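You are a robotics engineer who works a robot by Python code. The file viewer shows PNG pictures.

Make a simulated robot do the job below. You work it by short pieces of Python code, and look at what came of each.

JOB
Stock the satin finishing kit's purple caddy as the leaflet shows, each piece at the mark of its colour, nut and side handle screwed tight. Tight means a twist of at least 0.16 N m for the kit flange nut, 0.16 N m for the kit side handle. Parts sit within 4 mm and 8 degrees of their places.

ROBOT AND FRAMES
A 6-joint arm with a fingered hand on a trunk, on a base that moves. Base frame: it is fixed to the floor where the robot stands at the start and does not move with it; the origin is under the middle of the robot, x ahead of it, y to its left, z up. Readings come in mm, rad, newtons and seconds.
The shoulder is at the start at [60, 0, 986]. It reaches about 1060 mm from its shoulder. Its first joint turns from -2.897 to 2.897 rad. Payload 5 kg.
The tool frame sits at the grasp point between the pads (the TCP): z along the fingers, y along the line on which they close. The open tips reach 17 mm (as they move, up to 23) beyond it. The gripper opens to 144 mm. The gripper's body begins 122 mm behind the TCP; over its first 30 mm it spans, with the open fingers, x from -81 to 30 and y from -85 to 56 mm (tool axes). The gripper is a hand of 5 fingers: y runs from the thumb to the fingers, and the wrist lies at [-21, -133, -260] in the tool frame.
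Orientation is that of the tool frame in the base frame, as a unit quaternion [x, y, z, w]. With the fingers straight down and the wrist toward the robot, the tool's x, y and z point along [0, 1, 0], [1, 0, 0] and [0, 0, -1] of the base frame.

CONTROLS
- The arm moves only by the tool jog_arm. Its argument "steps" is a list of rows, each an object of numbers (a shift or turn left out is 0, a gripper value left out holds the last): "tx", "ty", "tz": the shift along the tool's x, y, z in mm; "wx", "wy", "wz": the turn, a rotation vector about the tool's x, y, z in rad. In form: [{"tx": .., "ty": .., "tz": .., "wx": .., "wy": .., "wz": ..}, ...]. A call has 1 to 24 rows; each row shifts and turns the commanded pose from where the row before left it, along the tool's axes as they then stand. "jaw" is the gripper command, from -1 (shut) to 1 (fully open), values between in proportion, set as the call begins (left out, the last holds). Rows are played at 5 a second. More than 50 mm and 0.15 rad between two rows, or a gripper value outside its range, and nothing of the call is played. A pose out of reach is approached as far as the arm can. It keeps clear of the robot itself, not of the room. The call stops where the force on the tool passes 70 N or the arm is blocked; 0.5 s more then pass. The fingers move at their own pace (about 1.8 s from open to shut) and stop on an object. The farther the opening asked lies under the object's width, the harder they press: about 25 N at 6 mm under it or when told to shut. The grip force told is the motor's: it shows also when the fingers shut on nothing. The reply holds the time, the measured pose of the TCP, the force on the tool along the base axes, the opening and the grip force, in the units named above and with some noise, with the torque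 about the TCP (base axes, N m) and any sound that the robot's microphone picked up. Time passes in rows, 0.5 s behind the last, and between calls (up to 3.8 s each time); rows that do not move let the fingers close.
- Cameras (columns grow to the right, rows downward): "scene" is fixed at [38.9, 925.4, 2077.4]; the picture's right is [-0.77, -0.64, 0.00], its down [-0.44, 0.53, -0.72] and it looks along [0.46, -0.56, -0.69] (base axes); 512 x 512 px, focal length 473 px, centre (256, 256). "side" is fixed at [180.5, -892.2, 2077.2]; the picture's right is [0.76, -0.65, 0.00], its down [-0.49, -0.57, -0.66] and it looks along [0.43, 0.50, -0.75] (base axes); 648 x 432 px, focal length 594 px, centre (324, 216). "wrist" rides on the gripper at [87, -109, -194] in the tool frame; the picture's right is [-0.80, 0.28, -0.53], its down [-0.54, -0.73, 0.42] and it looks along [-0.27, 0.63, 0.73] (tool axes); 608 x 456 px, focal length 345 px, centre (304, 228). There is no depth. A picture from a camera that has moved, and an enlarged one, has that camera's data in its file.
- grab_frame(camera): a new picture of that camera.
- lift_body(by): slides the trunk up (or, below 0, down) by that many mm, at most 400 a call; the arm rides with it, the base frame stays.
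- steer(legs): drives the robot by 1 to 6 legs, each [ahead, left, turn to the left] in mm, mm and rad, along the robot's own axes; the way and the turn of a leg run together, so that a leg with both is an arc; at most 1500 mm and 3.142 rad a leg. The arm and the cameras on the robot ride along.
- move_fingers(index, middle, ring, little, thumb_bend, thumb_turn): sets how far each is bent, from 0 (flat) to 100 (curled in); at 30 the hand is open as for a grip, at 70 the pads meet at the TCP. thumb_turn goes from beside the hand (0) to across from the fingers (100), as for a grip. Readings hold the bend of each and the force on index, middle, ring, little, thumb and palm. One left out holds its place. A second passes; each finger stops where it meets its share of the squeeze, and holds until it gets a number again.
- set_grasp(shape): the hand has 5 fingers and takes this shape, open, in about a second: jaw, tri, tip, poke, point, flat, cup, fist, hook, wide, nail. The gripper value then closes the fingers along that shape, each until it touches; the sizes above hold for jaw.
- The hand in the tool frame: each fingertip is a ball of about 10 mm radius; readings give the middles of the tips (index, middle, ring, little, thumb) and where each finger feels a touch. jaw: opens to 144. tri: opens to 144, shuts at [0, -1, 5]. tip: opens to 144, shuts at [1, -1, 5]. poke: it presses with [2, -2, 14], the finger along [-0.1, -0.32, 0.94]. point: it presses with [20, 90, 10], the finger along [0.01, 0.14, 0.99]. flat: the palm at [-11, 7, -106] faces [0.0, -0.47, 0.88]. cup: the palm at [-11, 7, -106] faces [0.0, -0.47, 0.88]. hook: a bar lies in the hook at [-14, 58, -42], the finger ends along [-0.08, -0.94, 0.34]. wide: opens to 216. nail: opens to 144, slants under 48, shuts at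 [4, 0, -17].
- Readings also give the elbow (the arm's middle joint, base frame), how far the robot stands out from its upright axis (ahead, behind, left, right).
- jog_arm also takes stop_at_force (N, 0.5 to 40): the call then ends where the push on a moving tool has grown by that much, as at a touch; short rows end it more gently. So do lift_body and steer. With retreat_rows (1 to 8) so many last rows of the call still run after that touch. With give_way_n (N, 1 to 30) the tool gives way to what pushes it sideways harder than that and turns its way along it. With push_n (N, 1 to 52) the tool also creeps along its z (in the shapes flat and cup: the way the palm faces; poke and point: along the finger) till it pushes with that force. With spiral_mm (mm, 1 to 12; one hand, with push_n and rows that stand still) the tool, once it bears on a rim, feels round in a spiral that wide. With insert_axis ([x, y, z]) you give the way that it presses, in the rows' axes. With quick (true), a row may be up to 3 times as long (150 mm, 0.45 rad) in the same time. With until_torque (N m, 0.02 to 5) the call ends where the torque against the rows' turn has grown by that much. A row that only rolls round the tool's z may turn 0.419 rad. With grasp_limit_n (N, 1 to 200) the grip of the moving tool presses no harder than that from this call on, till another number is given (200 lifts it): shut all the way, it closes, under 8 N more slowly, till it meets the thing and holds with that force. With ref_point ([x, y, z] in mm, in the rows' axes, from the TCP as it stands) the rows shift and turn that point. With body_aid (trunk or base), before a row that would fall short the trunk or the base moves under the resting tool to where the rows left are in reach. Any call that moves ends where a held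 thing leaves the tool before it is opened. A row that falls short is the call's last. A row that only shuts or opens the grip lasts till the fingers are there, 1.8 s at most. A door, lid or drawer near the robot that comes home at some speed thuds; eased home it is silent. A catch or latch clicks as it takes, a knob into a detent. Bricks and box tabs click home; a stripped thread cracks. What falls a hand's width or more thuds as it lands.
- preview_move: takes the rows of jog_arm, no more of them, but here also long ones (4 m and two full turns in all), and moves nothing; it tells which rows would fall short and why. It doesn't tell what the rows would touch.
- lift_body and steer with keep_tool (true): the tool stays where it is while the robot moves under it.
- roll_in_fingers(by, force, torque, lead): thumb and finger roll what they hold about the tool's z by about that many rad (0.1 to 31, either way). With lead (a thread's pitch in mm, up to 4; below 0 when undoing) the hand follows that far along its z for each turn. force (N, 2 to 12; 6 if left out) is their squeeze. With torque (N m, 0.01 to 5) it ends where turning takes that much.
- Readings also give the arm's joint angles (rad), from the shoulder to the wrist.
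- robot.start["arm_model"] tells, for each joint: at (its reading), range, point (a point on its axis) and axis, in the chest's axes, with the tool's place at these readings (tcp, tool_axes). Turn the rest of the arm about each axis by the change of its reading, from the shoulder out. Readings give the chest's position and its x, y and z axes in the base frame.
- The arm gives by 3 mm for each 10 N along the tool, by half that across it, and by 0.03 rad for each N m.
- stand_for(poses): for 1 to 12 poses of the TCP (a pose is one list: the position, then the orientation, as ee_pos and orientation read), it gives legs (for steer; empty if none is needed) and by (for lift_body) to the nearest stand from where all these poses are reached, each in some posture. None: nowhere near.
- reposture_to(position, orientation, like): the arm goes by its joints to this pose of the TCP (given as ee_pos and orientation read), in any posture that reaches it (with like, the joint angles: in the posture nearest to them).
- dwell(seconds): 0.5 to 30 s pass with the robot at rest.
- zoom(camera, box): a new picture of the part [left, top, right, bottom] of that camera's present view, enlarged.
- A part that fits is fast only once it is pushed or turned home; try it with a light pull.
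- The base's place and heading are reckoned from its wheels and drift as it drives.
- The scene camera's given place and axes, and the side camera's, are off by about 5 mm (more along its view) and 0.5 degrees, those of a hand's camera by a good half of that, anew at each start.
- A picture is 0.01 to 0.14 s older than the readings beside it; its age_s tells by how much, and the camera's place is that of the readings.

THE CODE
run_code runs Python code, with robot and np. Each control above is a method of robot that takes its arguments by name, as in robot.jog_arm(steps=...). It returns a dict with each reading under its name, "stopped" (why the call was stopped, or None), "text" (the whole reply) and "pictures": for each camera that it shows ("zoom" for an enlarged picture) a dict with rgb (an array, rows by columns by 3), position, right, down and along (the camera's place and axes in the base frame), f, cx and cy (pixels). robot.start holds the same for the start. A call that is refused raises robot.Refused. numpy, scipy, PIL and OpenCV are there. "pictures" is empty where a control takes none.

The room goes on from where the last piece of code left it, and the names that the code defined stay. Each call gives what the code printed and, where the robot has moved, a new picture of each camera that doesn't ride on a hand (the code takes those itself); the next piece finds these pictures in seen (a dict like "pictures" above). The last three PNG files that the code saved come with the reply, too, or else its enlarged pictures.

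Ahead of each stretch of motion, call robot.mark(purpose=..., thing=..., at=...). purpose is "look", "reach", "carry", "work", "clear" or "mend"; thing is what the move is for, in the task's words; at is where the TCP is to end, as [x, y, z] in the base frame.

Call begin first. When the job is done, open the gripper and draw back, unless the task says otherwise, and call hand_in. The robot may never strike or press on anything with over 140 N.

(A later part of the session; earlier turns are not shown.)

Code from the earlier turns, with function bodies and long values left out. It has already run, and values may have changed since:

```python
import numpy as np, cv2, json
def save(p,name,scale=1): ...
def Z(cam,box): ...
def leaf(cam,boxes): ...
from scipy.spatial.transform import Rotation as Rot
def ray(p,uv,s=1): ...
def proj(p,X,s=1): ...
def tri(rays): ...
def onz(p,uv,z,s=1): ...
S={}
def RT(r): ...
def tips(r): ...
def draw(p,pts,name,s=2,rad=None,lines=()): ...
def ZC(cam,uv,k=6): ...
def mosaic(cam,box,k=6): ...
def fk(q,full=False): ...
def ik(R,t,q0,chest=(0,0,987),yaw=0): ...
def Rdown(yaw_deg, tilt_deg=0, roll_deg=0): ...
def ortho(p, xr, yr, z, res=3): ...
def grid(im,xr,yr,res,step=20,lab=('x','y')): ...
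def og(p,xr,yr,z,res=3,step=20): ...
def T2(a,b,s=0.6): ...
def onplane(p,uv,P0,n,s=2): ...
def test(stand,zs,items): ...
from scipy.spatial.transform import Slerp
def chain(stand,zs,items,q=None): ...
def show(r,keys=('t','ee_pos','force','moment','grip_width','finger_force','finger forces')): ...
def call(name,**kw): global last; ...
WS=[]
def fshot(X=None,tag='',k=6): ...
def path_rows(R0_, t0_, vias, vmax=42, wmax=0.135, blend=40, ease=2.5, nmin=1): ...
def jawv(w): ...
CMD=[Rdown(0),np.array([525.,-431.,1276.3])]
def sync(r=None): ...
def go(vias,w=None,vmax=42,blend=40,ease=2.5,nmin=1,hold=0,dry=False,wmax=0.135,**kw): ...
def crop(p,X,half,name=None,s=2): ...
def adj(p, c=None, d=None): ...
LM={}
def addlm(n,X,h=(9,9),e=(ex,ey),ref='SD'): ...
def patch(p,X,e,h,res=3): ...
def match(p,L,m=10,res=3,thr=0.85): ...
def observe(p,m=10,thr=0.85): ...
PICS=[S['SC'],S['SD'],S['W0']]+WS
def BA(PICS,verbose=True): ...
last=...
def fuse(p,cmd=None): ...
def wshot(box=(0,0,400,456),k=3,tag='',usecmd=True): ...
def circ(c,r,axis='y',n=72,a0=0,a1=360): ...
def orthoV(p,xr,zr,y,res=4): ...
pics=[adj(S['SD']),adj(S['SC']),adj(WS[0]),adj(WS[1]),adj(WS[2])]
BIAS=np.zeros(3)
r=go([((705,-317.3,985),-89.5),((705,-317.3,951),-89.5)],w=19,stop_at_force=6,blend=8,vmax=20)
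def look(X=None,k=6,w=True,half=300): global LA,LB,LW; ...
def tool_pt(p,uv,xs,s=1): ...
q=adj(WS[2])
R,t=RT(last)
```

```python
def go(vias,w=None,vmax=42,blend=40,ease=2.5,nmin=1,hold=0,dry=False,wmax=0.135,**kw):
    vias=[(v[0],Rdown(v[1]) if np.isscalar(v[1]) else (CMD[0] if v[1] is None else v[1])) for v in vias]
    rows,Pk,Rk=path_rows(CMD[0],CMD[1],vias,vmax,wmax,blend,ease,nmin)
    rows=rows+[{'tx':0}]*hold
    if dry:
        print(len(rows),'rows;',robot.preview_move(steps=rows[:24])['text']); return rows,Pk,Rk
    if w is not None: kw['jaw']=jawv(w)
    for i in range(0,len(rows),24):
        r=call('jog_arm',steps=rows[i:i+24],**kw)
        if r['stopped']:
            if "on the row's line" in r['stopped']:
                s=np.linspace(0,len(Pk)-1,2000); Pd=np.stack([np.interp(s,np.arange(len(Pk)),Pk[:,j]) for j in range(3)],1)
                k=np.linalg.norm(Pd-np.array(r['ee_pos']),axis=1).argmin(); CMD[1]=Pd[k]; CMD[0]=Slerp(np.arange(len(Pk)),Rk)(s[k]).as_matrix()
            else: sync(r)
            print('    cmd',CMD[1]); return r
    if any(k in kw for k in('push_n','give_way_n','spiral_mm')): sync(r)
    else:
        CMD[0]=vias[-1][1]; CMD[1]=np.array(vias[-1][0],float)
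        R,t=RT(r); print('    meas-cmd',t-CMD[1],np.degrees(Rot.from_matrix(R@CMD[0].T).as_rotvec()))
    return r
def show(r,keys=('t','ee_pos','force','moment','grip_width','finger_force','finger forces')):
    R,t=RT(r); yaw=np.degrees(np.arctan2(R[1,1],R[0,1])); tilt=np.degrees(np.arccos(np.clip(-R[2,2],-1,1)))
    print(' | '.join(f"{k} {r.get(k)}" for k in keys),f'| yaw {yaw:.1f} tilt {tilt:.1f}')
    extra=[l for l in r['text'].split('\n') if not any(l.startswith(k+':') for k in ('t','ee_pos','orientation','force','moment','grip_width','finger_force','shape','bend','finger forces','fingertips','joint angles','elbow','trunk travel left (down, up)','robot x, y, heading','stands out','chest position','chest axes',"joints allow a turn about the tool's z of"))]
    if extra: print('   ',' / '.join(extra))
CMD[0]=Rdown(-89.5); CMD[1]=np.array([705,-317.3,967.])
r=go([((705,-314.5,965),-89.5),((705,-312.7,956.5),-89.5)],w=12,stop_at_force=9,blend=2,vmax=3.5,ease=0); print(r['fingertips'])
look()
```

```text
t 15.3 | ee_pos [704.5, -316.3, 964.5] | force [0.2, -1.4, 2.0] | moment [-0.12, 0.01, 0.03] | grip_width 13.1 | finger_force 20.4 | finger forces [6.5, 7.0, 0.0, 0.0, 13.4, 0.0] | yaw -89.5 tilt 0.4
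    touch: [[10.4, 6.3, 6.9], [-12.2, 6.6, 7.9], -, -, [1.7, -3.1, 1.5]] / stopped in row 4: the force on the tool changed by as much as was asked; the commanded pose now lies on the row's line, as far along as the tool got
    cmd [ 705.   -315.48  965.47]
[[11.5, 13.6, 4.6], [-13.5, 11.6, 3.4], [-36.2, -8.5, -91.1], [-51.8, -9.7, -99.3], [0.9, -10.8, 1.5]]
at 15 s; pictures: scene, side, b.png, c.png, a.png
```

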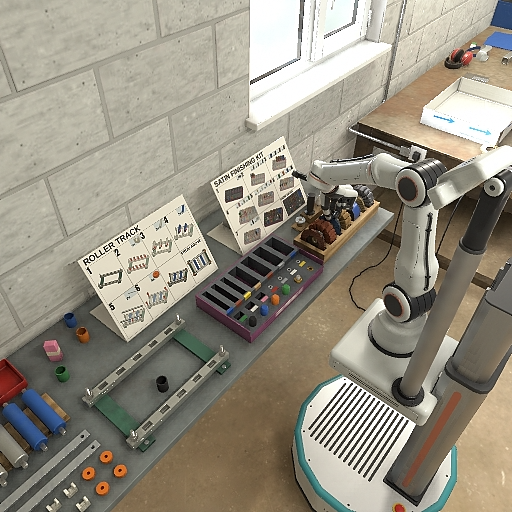

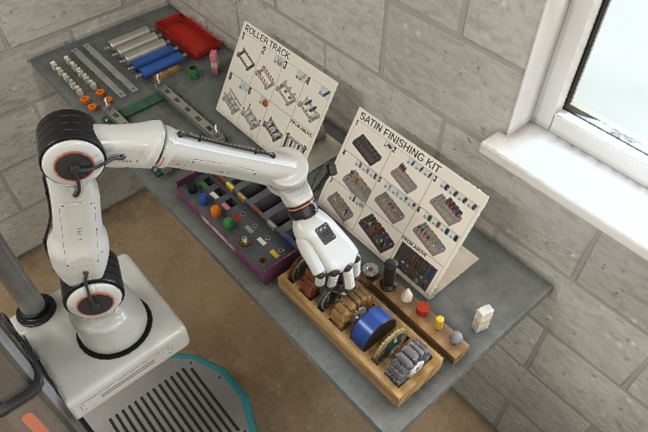

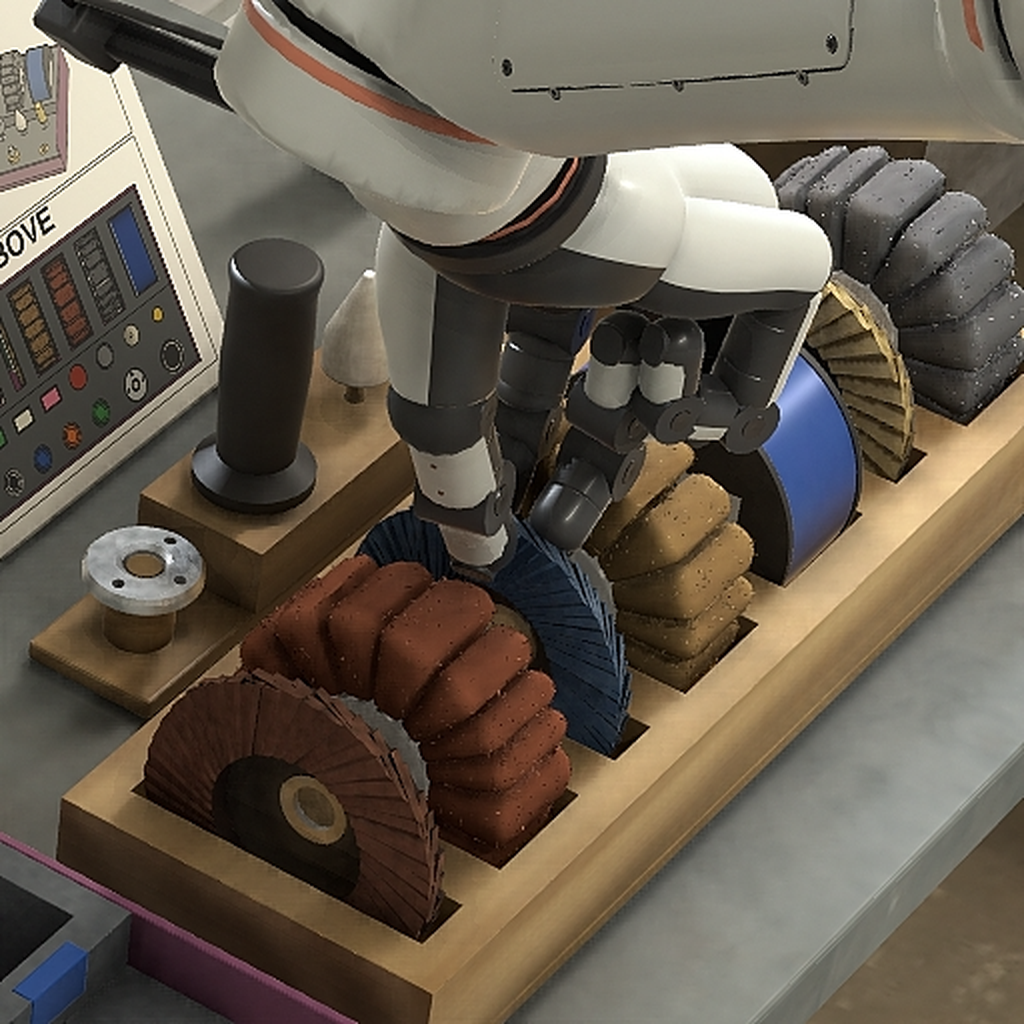

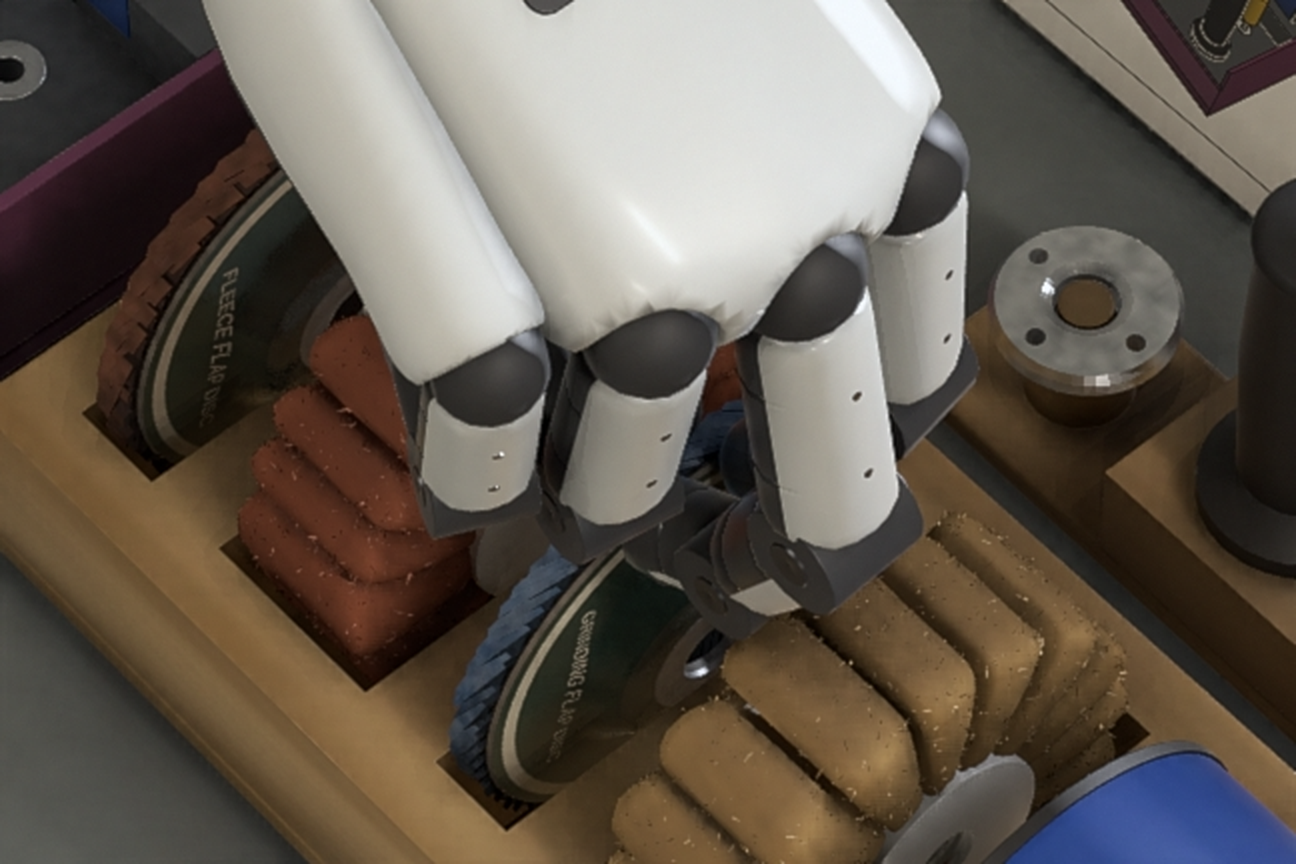

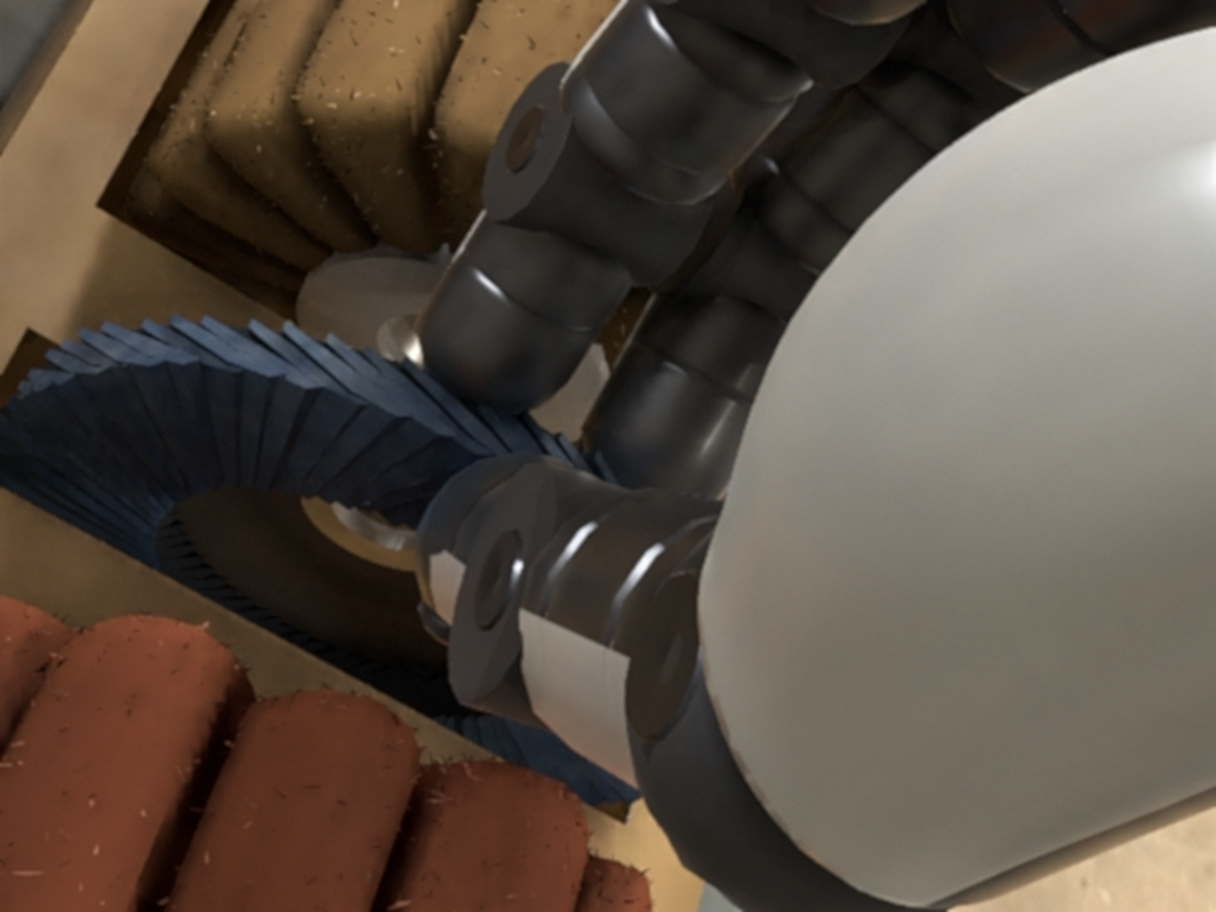

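```python
robot.mark(purpose='reach',thing='blue flap disc',at=[705,-313,959])
def rows_to(X,n,R=None):
    R=CMD[0] if R is None else R
    return path_rows(CMD[0],CMD[1],[(X,R)],1e9,1e9,0,0,n)[0]
def hold(n=2,w=None,**kw):
    if w is not None: kw['jaw']=jawv(w)
    return call('jog_arm',steps=[{'tx':0}]*n,**kw)
r=hold(1,w=14); print(r['fingertips'])
r=go([((705,-313.3,959),-89.5)],stop_at_force=9,vmax=2.5,ease=0); print(r['fingertips'])
```

```text
t 16.0 | ee_pos [704.9, -314.1, 965.6] | force [0.2, 0.1, 2.6] | moment [-0.01, 0.03, 0.02] | grip_width 15.5 | finger_force 0.0 | finger forces [0.8, 1.1, 0.1, 0.0, 1.3, 0.0] | yaw -89.7 tilt 0.3
    mean force: [-0.22, -0.58, 2.65] / touch: [[11.3, 5.8, 6.7], [-11.8, 6.0, 6.9], -, -, [0.7, -3.0, 3.2]]
[[11.6, 13.8, 4.2], [-13.0, 13.8, 3.8], [-35.2, -7.7, -91.4], [-52.4, -8.0, -98.6], [1.1, -13.4, 3.5]]
t 17.1 | ee_pos [703.9, -312.6, 961.1] | force [-0.2, 1.2, 9.3] | moment [-0.24, 0.06, -0.01] | grip_width 14.7 | finger_force 0.0 | finger forces [1.5, 8.9, 0.0, 0.1, 4.7, 0.0] | yaw -89.7 tilt 0.5
    touch: [[10.7, 5.3, 4.0], [-10.0, 39.7, 0.0], -, -, [-0.3, -3.9, 3.0]]
    meas-cmd [-1.1  0.7  2.1] [-0.46  0.23 -0.16]
[[11.5, 14.5, 4.2], [-12.5, 12.1, 2.8], [-35.2, -7.7, -91.4], [-52.4, -8.0, -98.6], [-0.6, -12.8, 2.9]]
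at 17 s; pictures: scene, side
```

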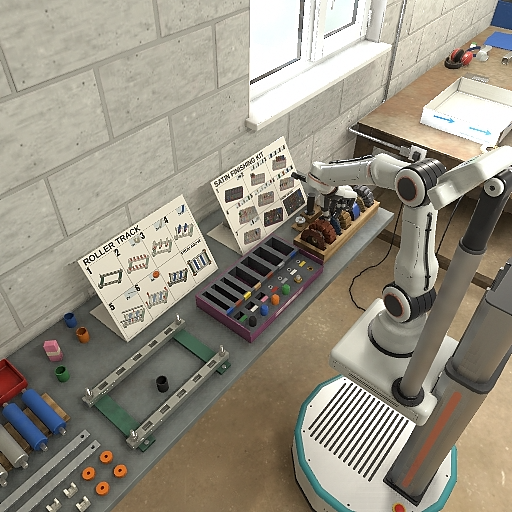

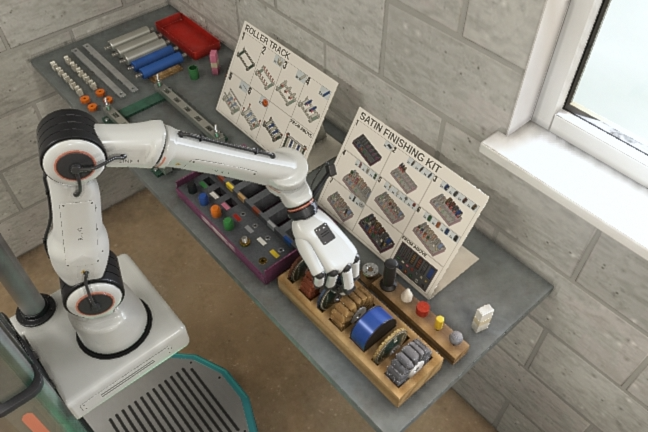

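```python
r=hold(2,w=0); print(r['fingertips']); look()
```

```text
t 18.2 | ee_pos [703.7, -312.2, 960.7] | force [-1.6, 1.6, 9.3] | moment [-0.3, 0.05, -0.02] | grip_width 12.8 | finger_force 24.6 | finger forces [7.3, 20.2, 0.0, 0.1, 19.3, 0.0] | yaw -89.7 tilt 0.9
    mean force: [-1.07, 1.67, 9.04] / touch: [[11.3, 5.5, 4.0], [-11.3, 5.8, 4.4], -, -, [0.8, -3.7, 0.6]]
[[11.5, 14.5, 4.2], [-12.2, 12.2, 4.3], [-35.2, -7.7, -91.4], [-51.2, -9.0, -98.1], [0.9, -10.5, 1.7]]
at 18 s; pictures: scene, side, b.png, c.png, a.png
```

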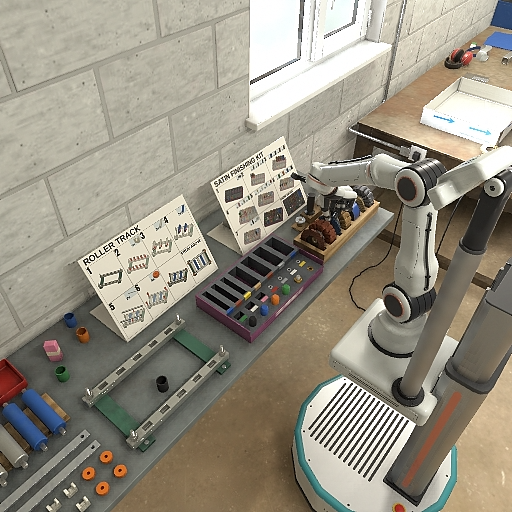

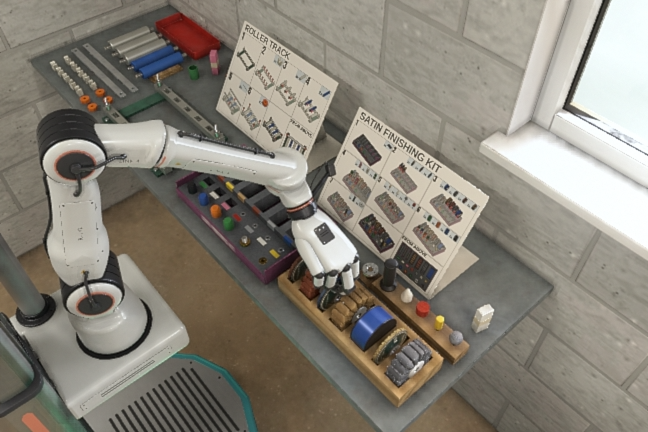

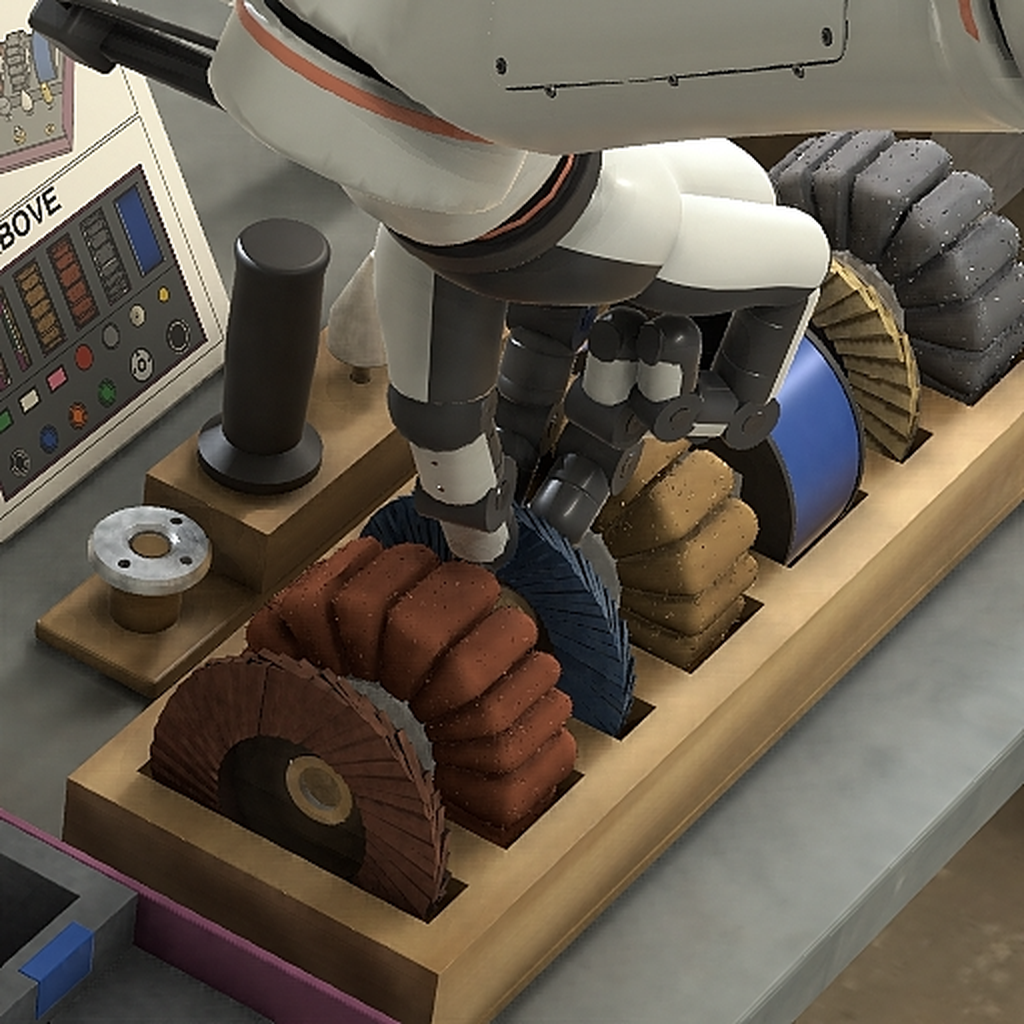

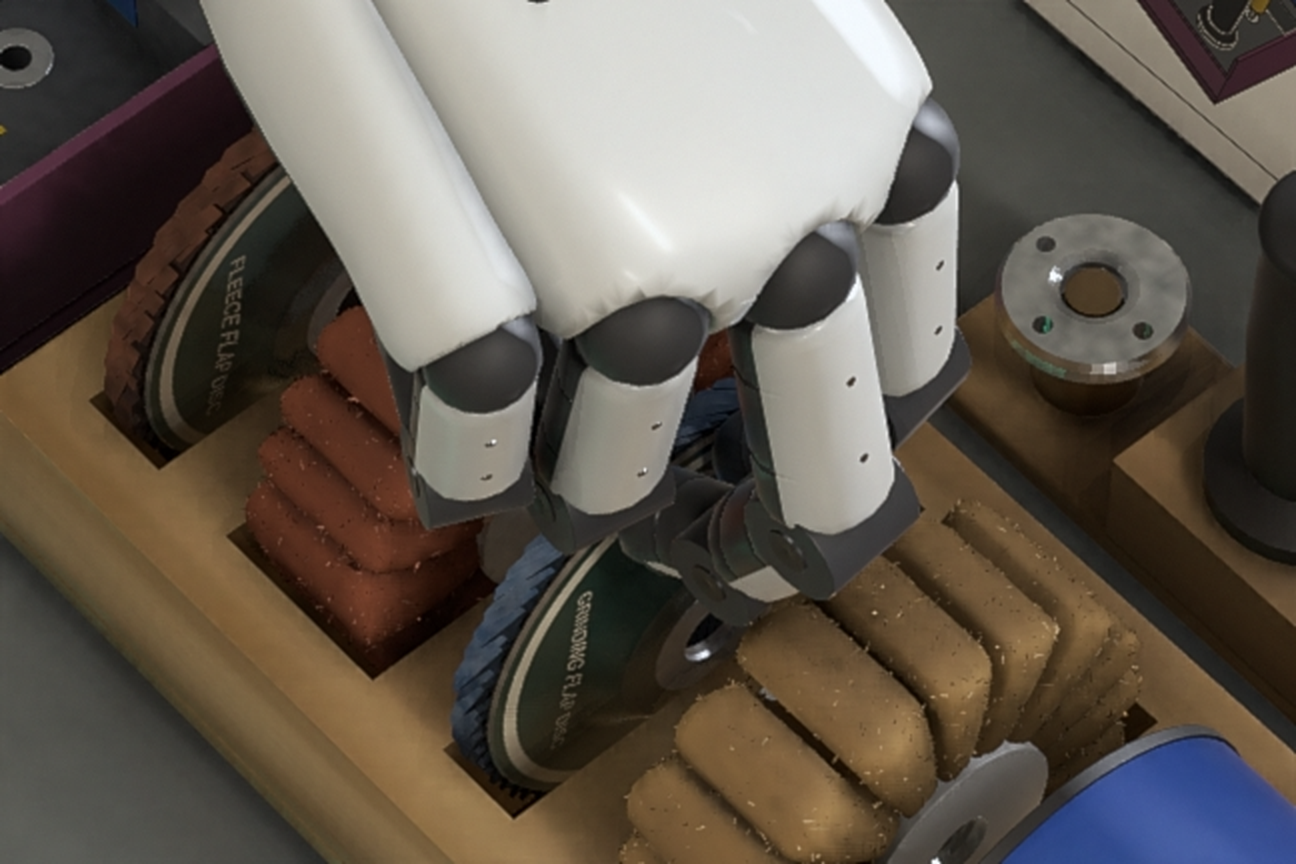

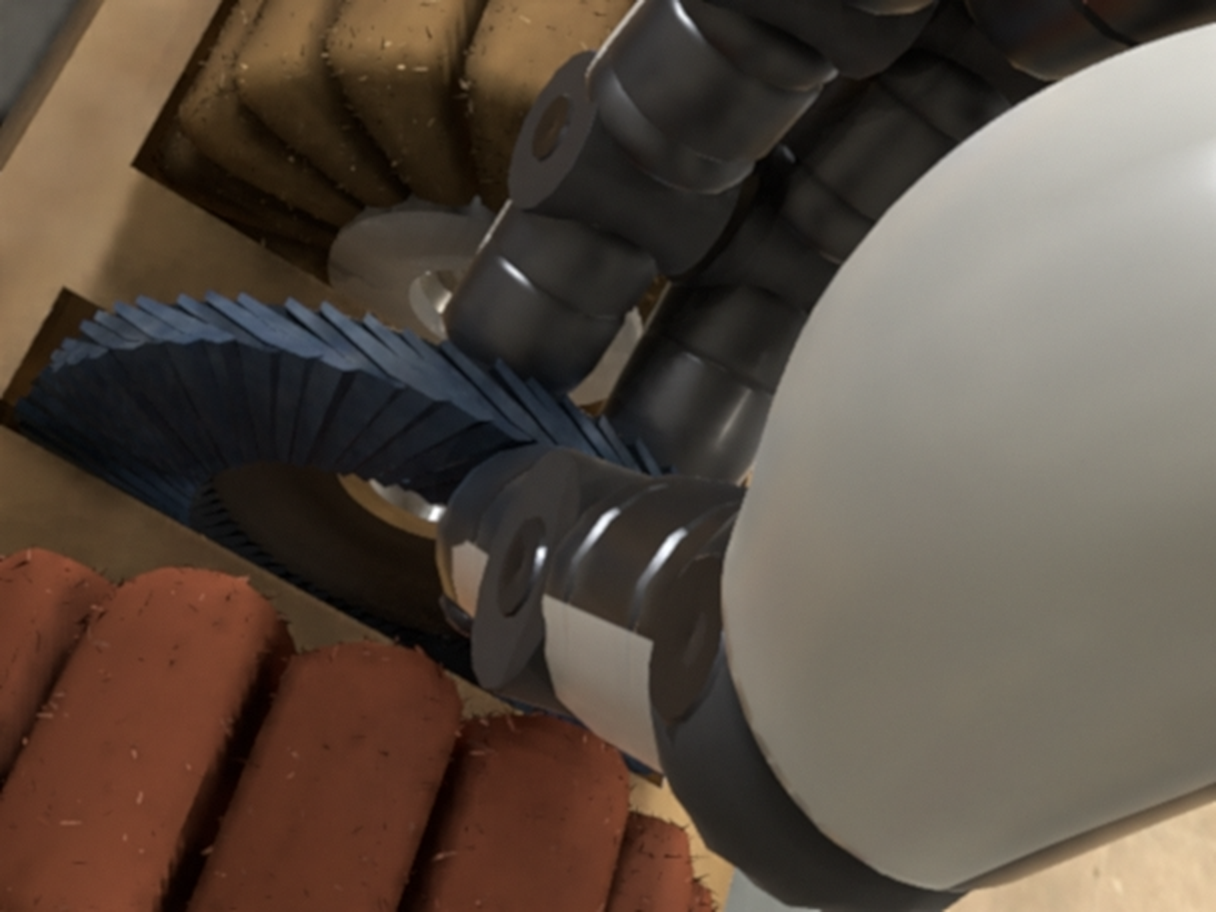

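```python
robot.mark(purpose='carry',thing='blue flap disc',at=[783,229,962])
r=go([((705,-313.3,1015),-89.5)],vmax=14); print(r['fingertips']); look((705,-313,975))
```

```text
t 19.7 | ee_pos [703.1, -312.1, 1013.1] | force [0.3, -0.1, -0.2] | moment [-0.02, -0.04, 0.02] | grip_width 10.6 | finger_force 24.8 | finger forces [9.5, 10.7, 0.1, 0.1, 20.2, 0.0] | yaw -89.5 tilt 0.4
    touch: [[11.6, 7.3, 5.8], [-12.0, 5.4, 4.3], -, -, [0.2, -3.2, 2.5]]
    meas-cmd [-1.9  1.2 -1.9] [-0.12  0.34 -0.04]
[[11.3, 14.7, 4.4], [-13.1, 11.7, 3.8], [-36.1, -6.3, -93.1], [-53.6, -8.7, -101.6], [0.9, -10.5, 1.7]]
at 20 s; pictures: scene, side, b.png, c.png, a.png
```

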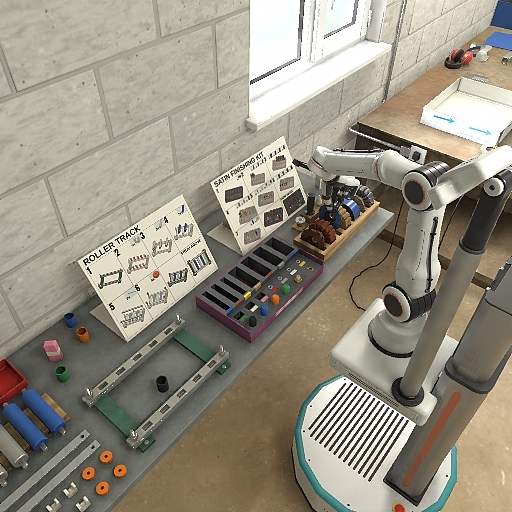

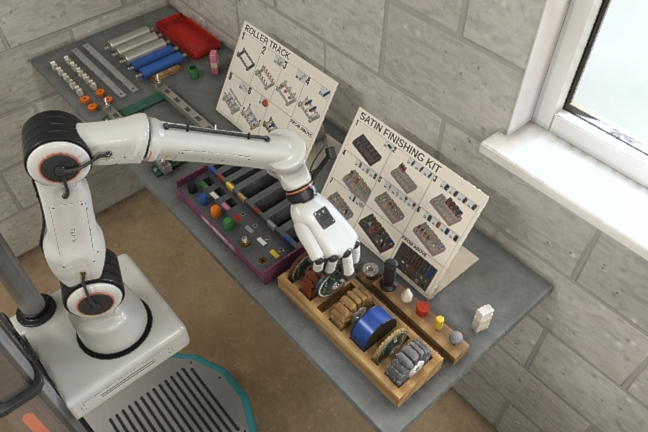

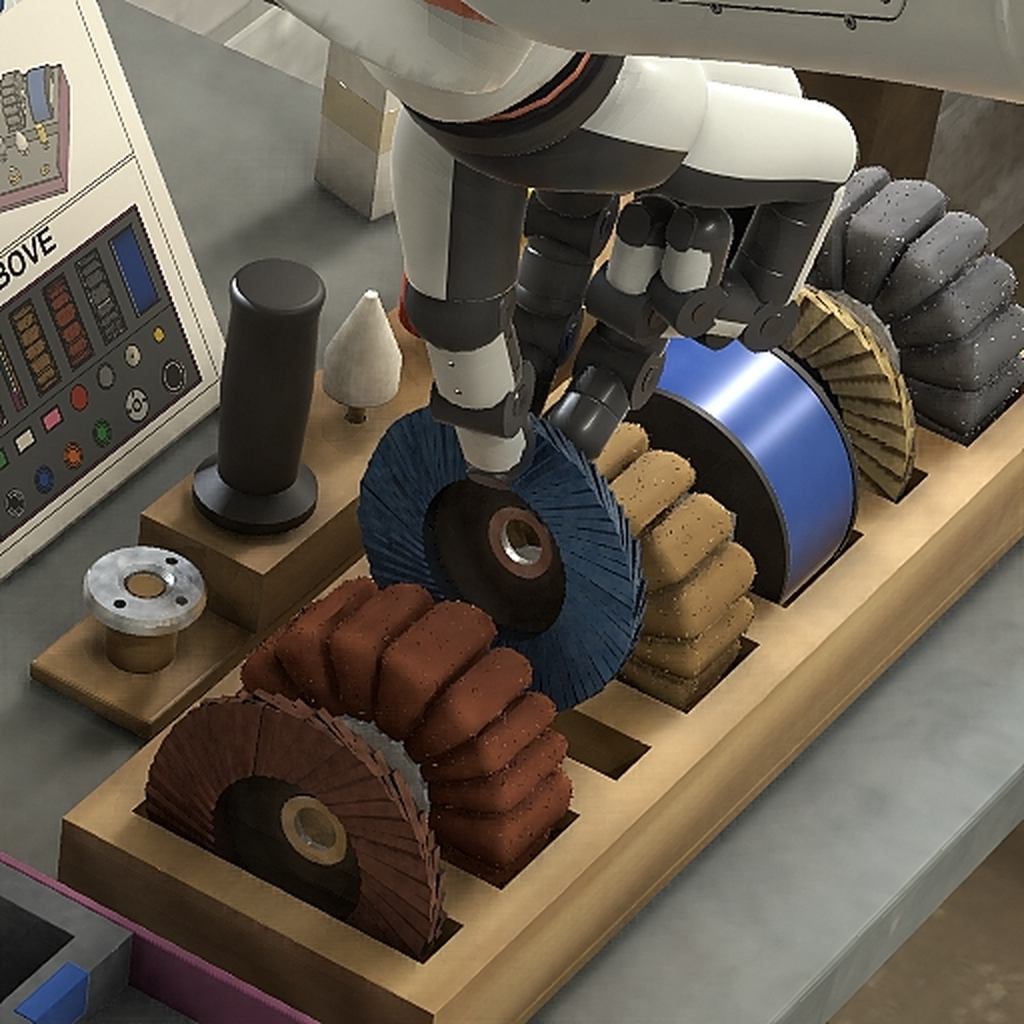

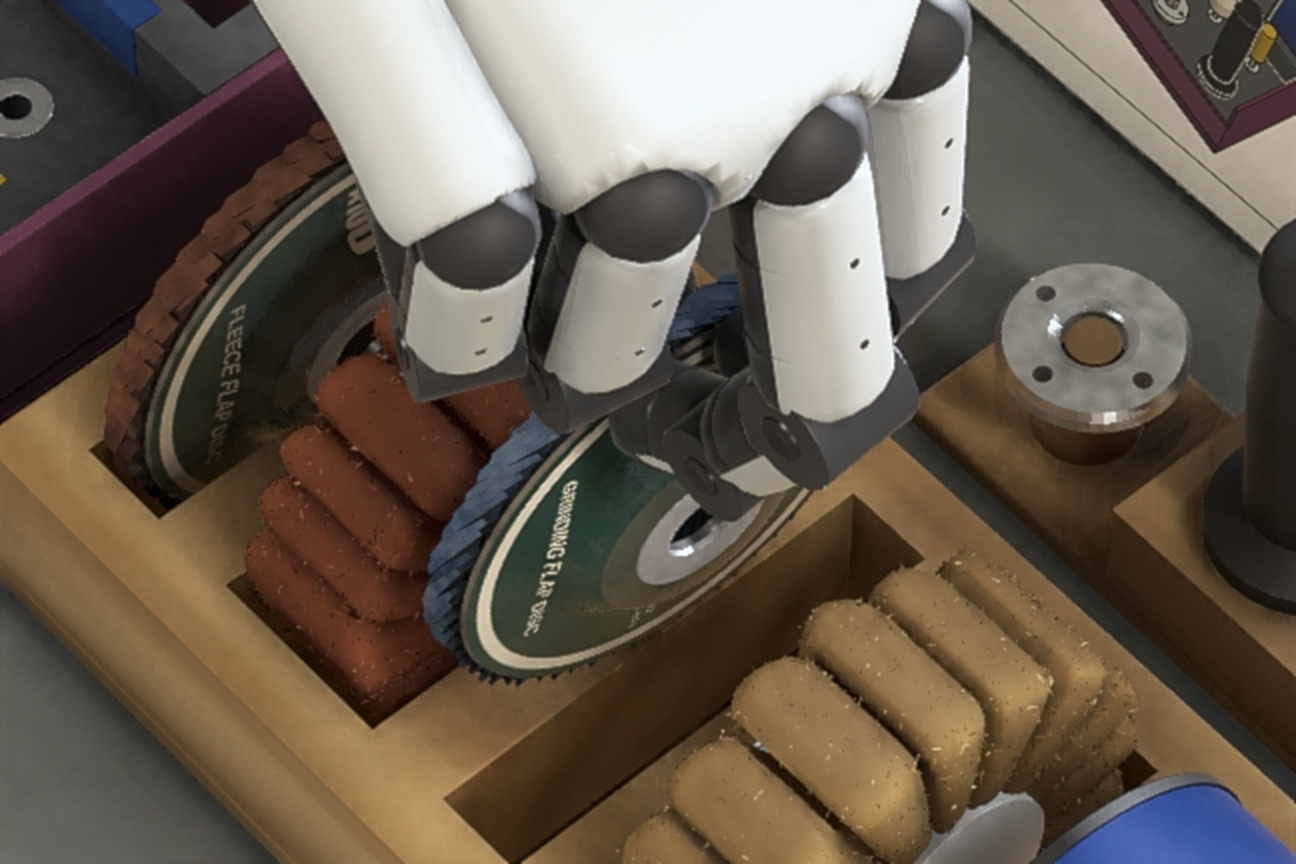

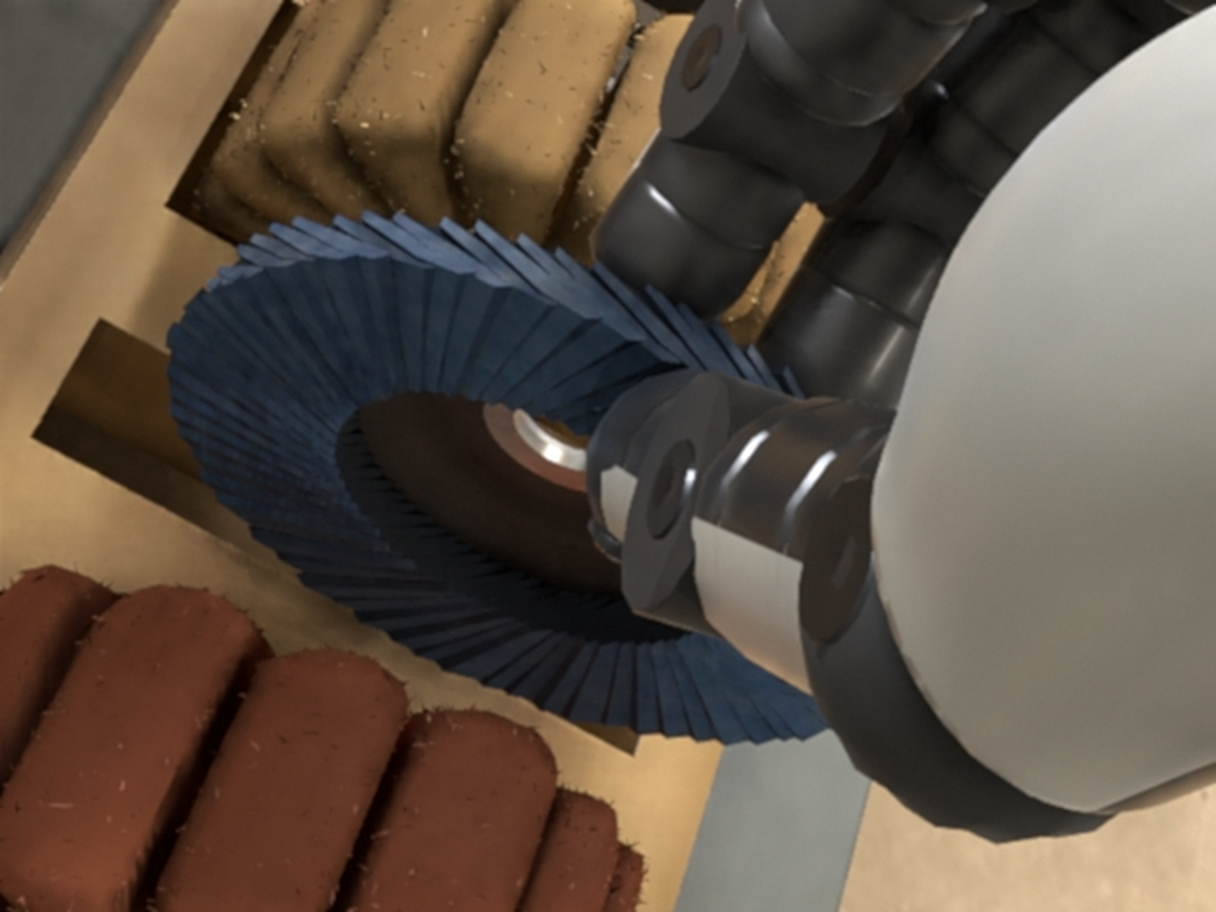

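```python
r=go([((705,-313.3,1090),-89.5),((745,-40,1090),0)],blend=20,wmax=0.145,vmax=45); print(r['fingertips'])
p=wshot((0,0,400,456),3,'A3'); save(p,'a.png'); PICS.append(p); print(observe(p,6)); BA(PICS)
```

```text
t 23.7 | ee_pos [741.2, -37.7, 1088.6] | force [-0.4, 0.5, -0.8] | moment [-0.01, 0.0, 0.02] | grip_width 8.8 | finger_force 25.4 | finger forces [9.7, 10.5, 0.0, 0.1, 20.7, 0.1] | yaw -0.0 tilt 0.1
    touch: [[12.8, 7.1, 5.1], [-13.4, 4.3, 5.4], -, -, [-0.7, -2.9, 3.7]]
    meas-cmd [-3.8  2.3 -1.4] [-0.08  0.08  0.  ]
[[12.3, 13.3, 4.2], [-14.5, 12.3, 4.3], [-36.1, -6.3, -93.1], [-53.6, -8.7, -101.6], [0.8, -11.2, 3.2]]
25
rms mm 0.08067247433183755
scene [-1.6   2.12  5.23] [-0.07  0.16 -0.58]
side [2.51 1.05 4.41] [-0.01 -0.31  0.08]
wrist [ 1.21  0.01 -1.66] [ 0.09 -0.11  0.06]
None 63 [ 3.92 -1.36  0.39] [-0.04 -0.01  0.14]
A0 70 [-0.15 -0.01 -0.29] [ 0.08 -0.01 -0.05]
A1 41 [-0.11 -0.14 -0.34] [-0.02  0.06  0.07]
A2 26 [0.05 0.06 0.31] [ 0.01 -0.05  0.03]
A3 25 [ 0.16  0.09 -0.  ] [-0.03 -0.01 -0.05]
h_red [696.77  52.06 880.56] +- [0.87 0.89 2.7 ]
h_yel [ 698.53 -110.34  880.45] +- [0.73 0.74 2.69]
h_handle [ 643.41 -108.54  880.31] +- [0.83 0.81 2.76]
tag_green [677.39 210.2  881.  ] +- [1.06 1.09 2.71]
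rk_blL [ 650.35 -307.55  896.16] +- [0.65 0.64 2.69]
rk_blR [ 649.92 -329.83  896.29] +- [0.65 0.64 2.69]
sf00 [914.99 -68.33 901.16] +- [0.91 0.91 2.74]
at 24 s; pictures: scene, side, a.png
```

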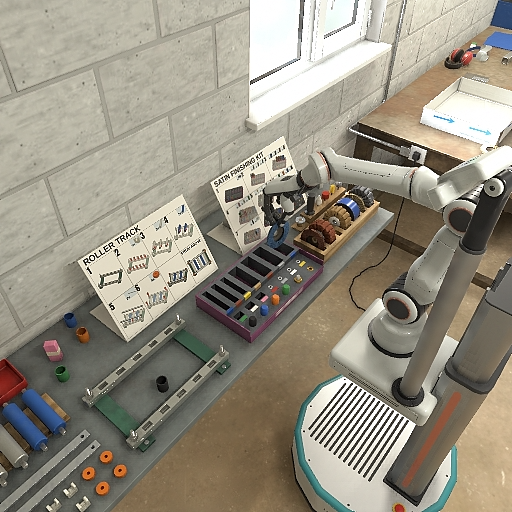

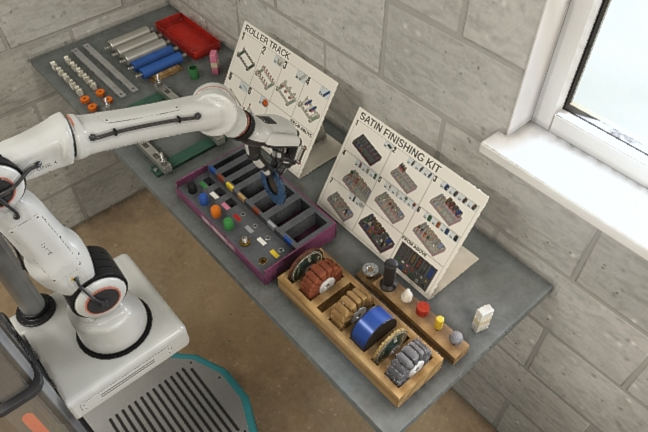

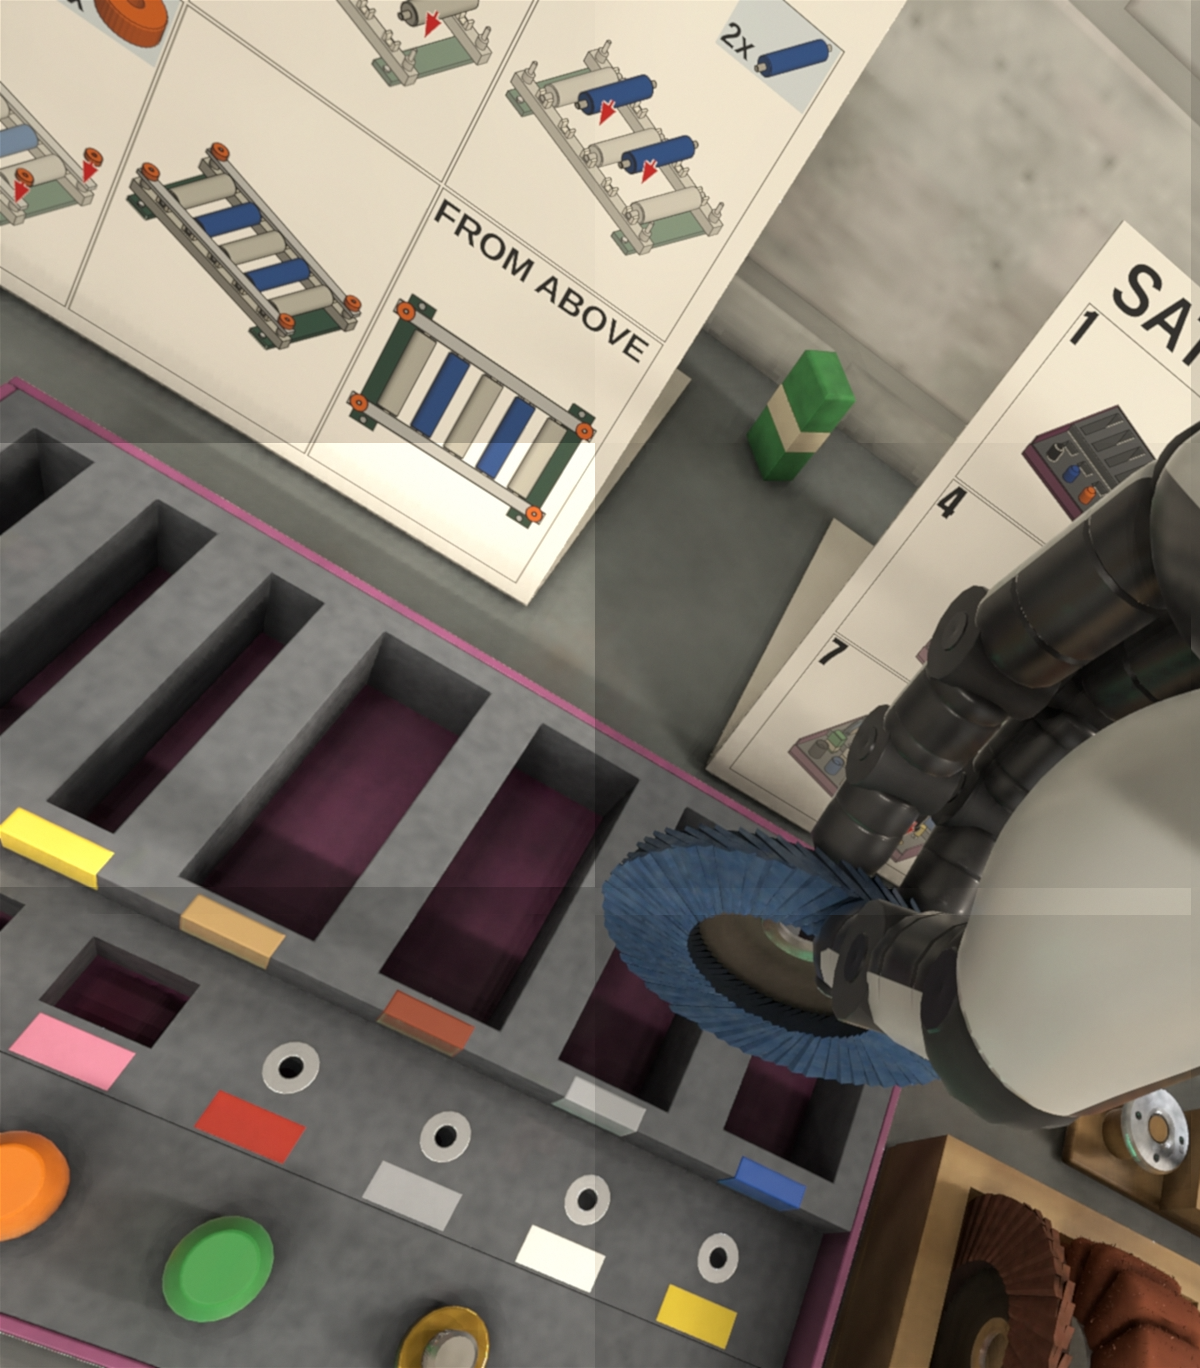

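```python
g=ZC('wrist',(267,138),6); g['r']=p['r']; fuse(g); S['gb1']=g; save(g,'b.png')
fuse(p); SIGP=np.r_[[0.8]*3,[0.0013]*3]; observe(p,4); BA(PICS,False); g['d']=p['d']; print(p['d'],p['tool'][1]+p['d'][:3]-CMD[1])
S['A3']=p
zt=np.mean([LM[f'ttag{i}']['X'][2] for i in range(7)]); zl=LM['h_red']['X'][2]; print(zt,zl)
save(np.vstack([og(adj(q),(715,855),(-150,255),zt,3.5,10) for q in(S['SC'],S['SD'],p)]),'a.png')
```

```text
[ 0.55 -0.18  0.2  -0.   -0.   -0.  ] [-2.13  2.33 -0.89]
902.2900870267333 880.1206803321545
at 24 s; pictures: b.png, a.png
```

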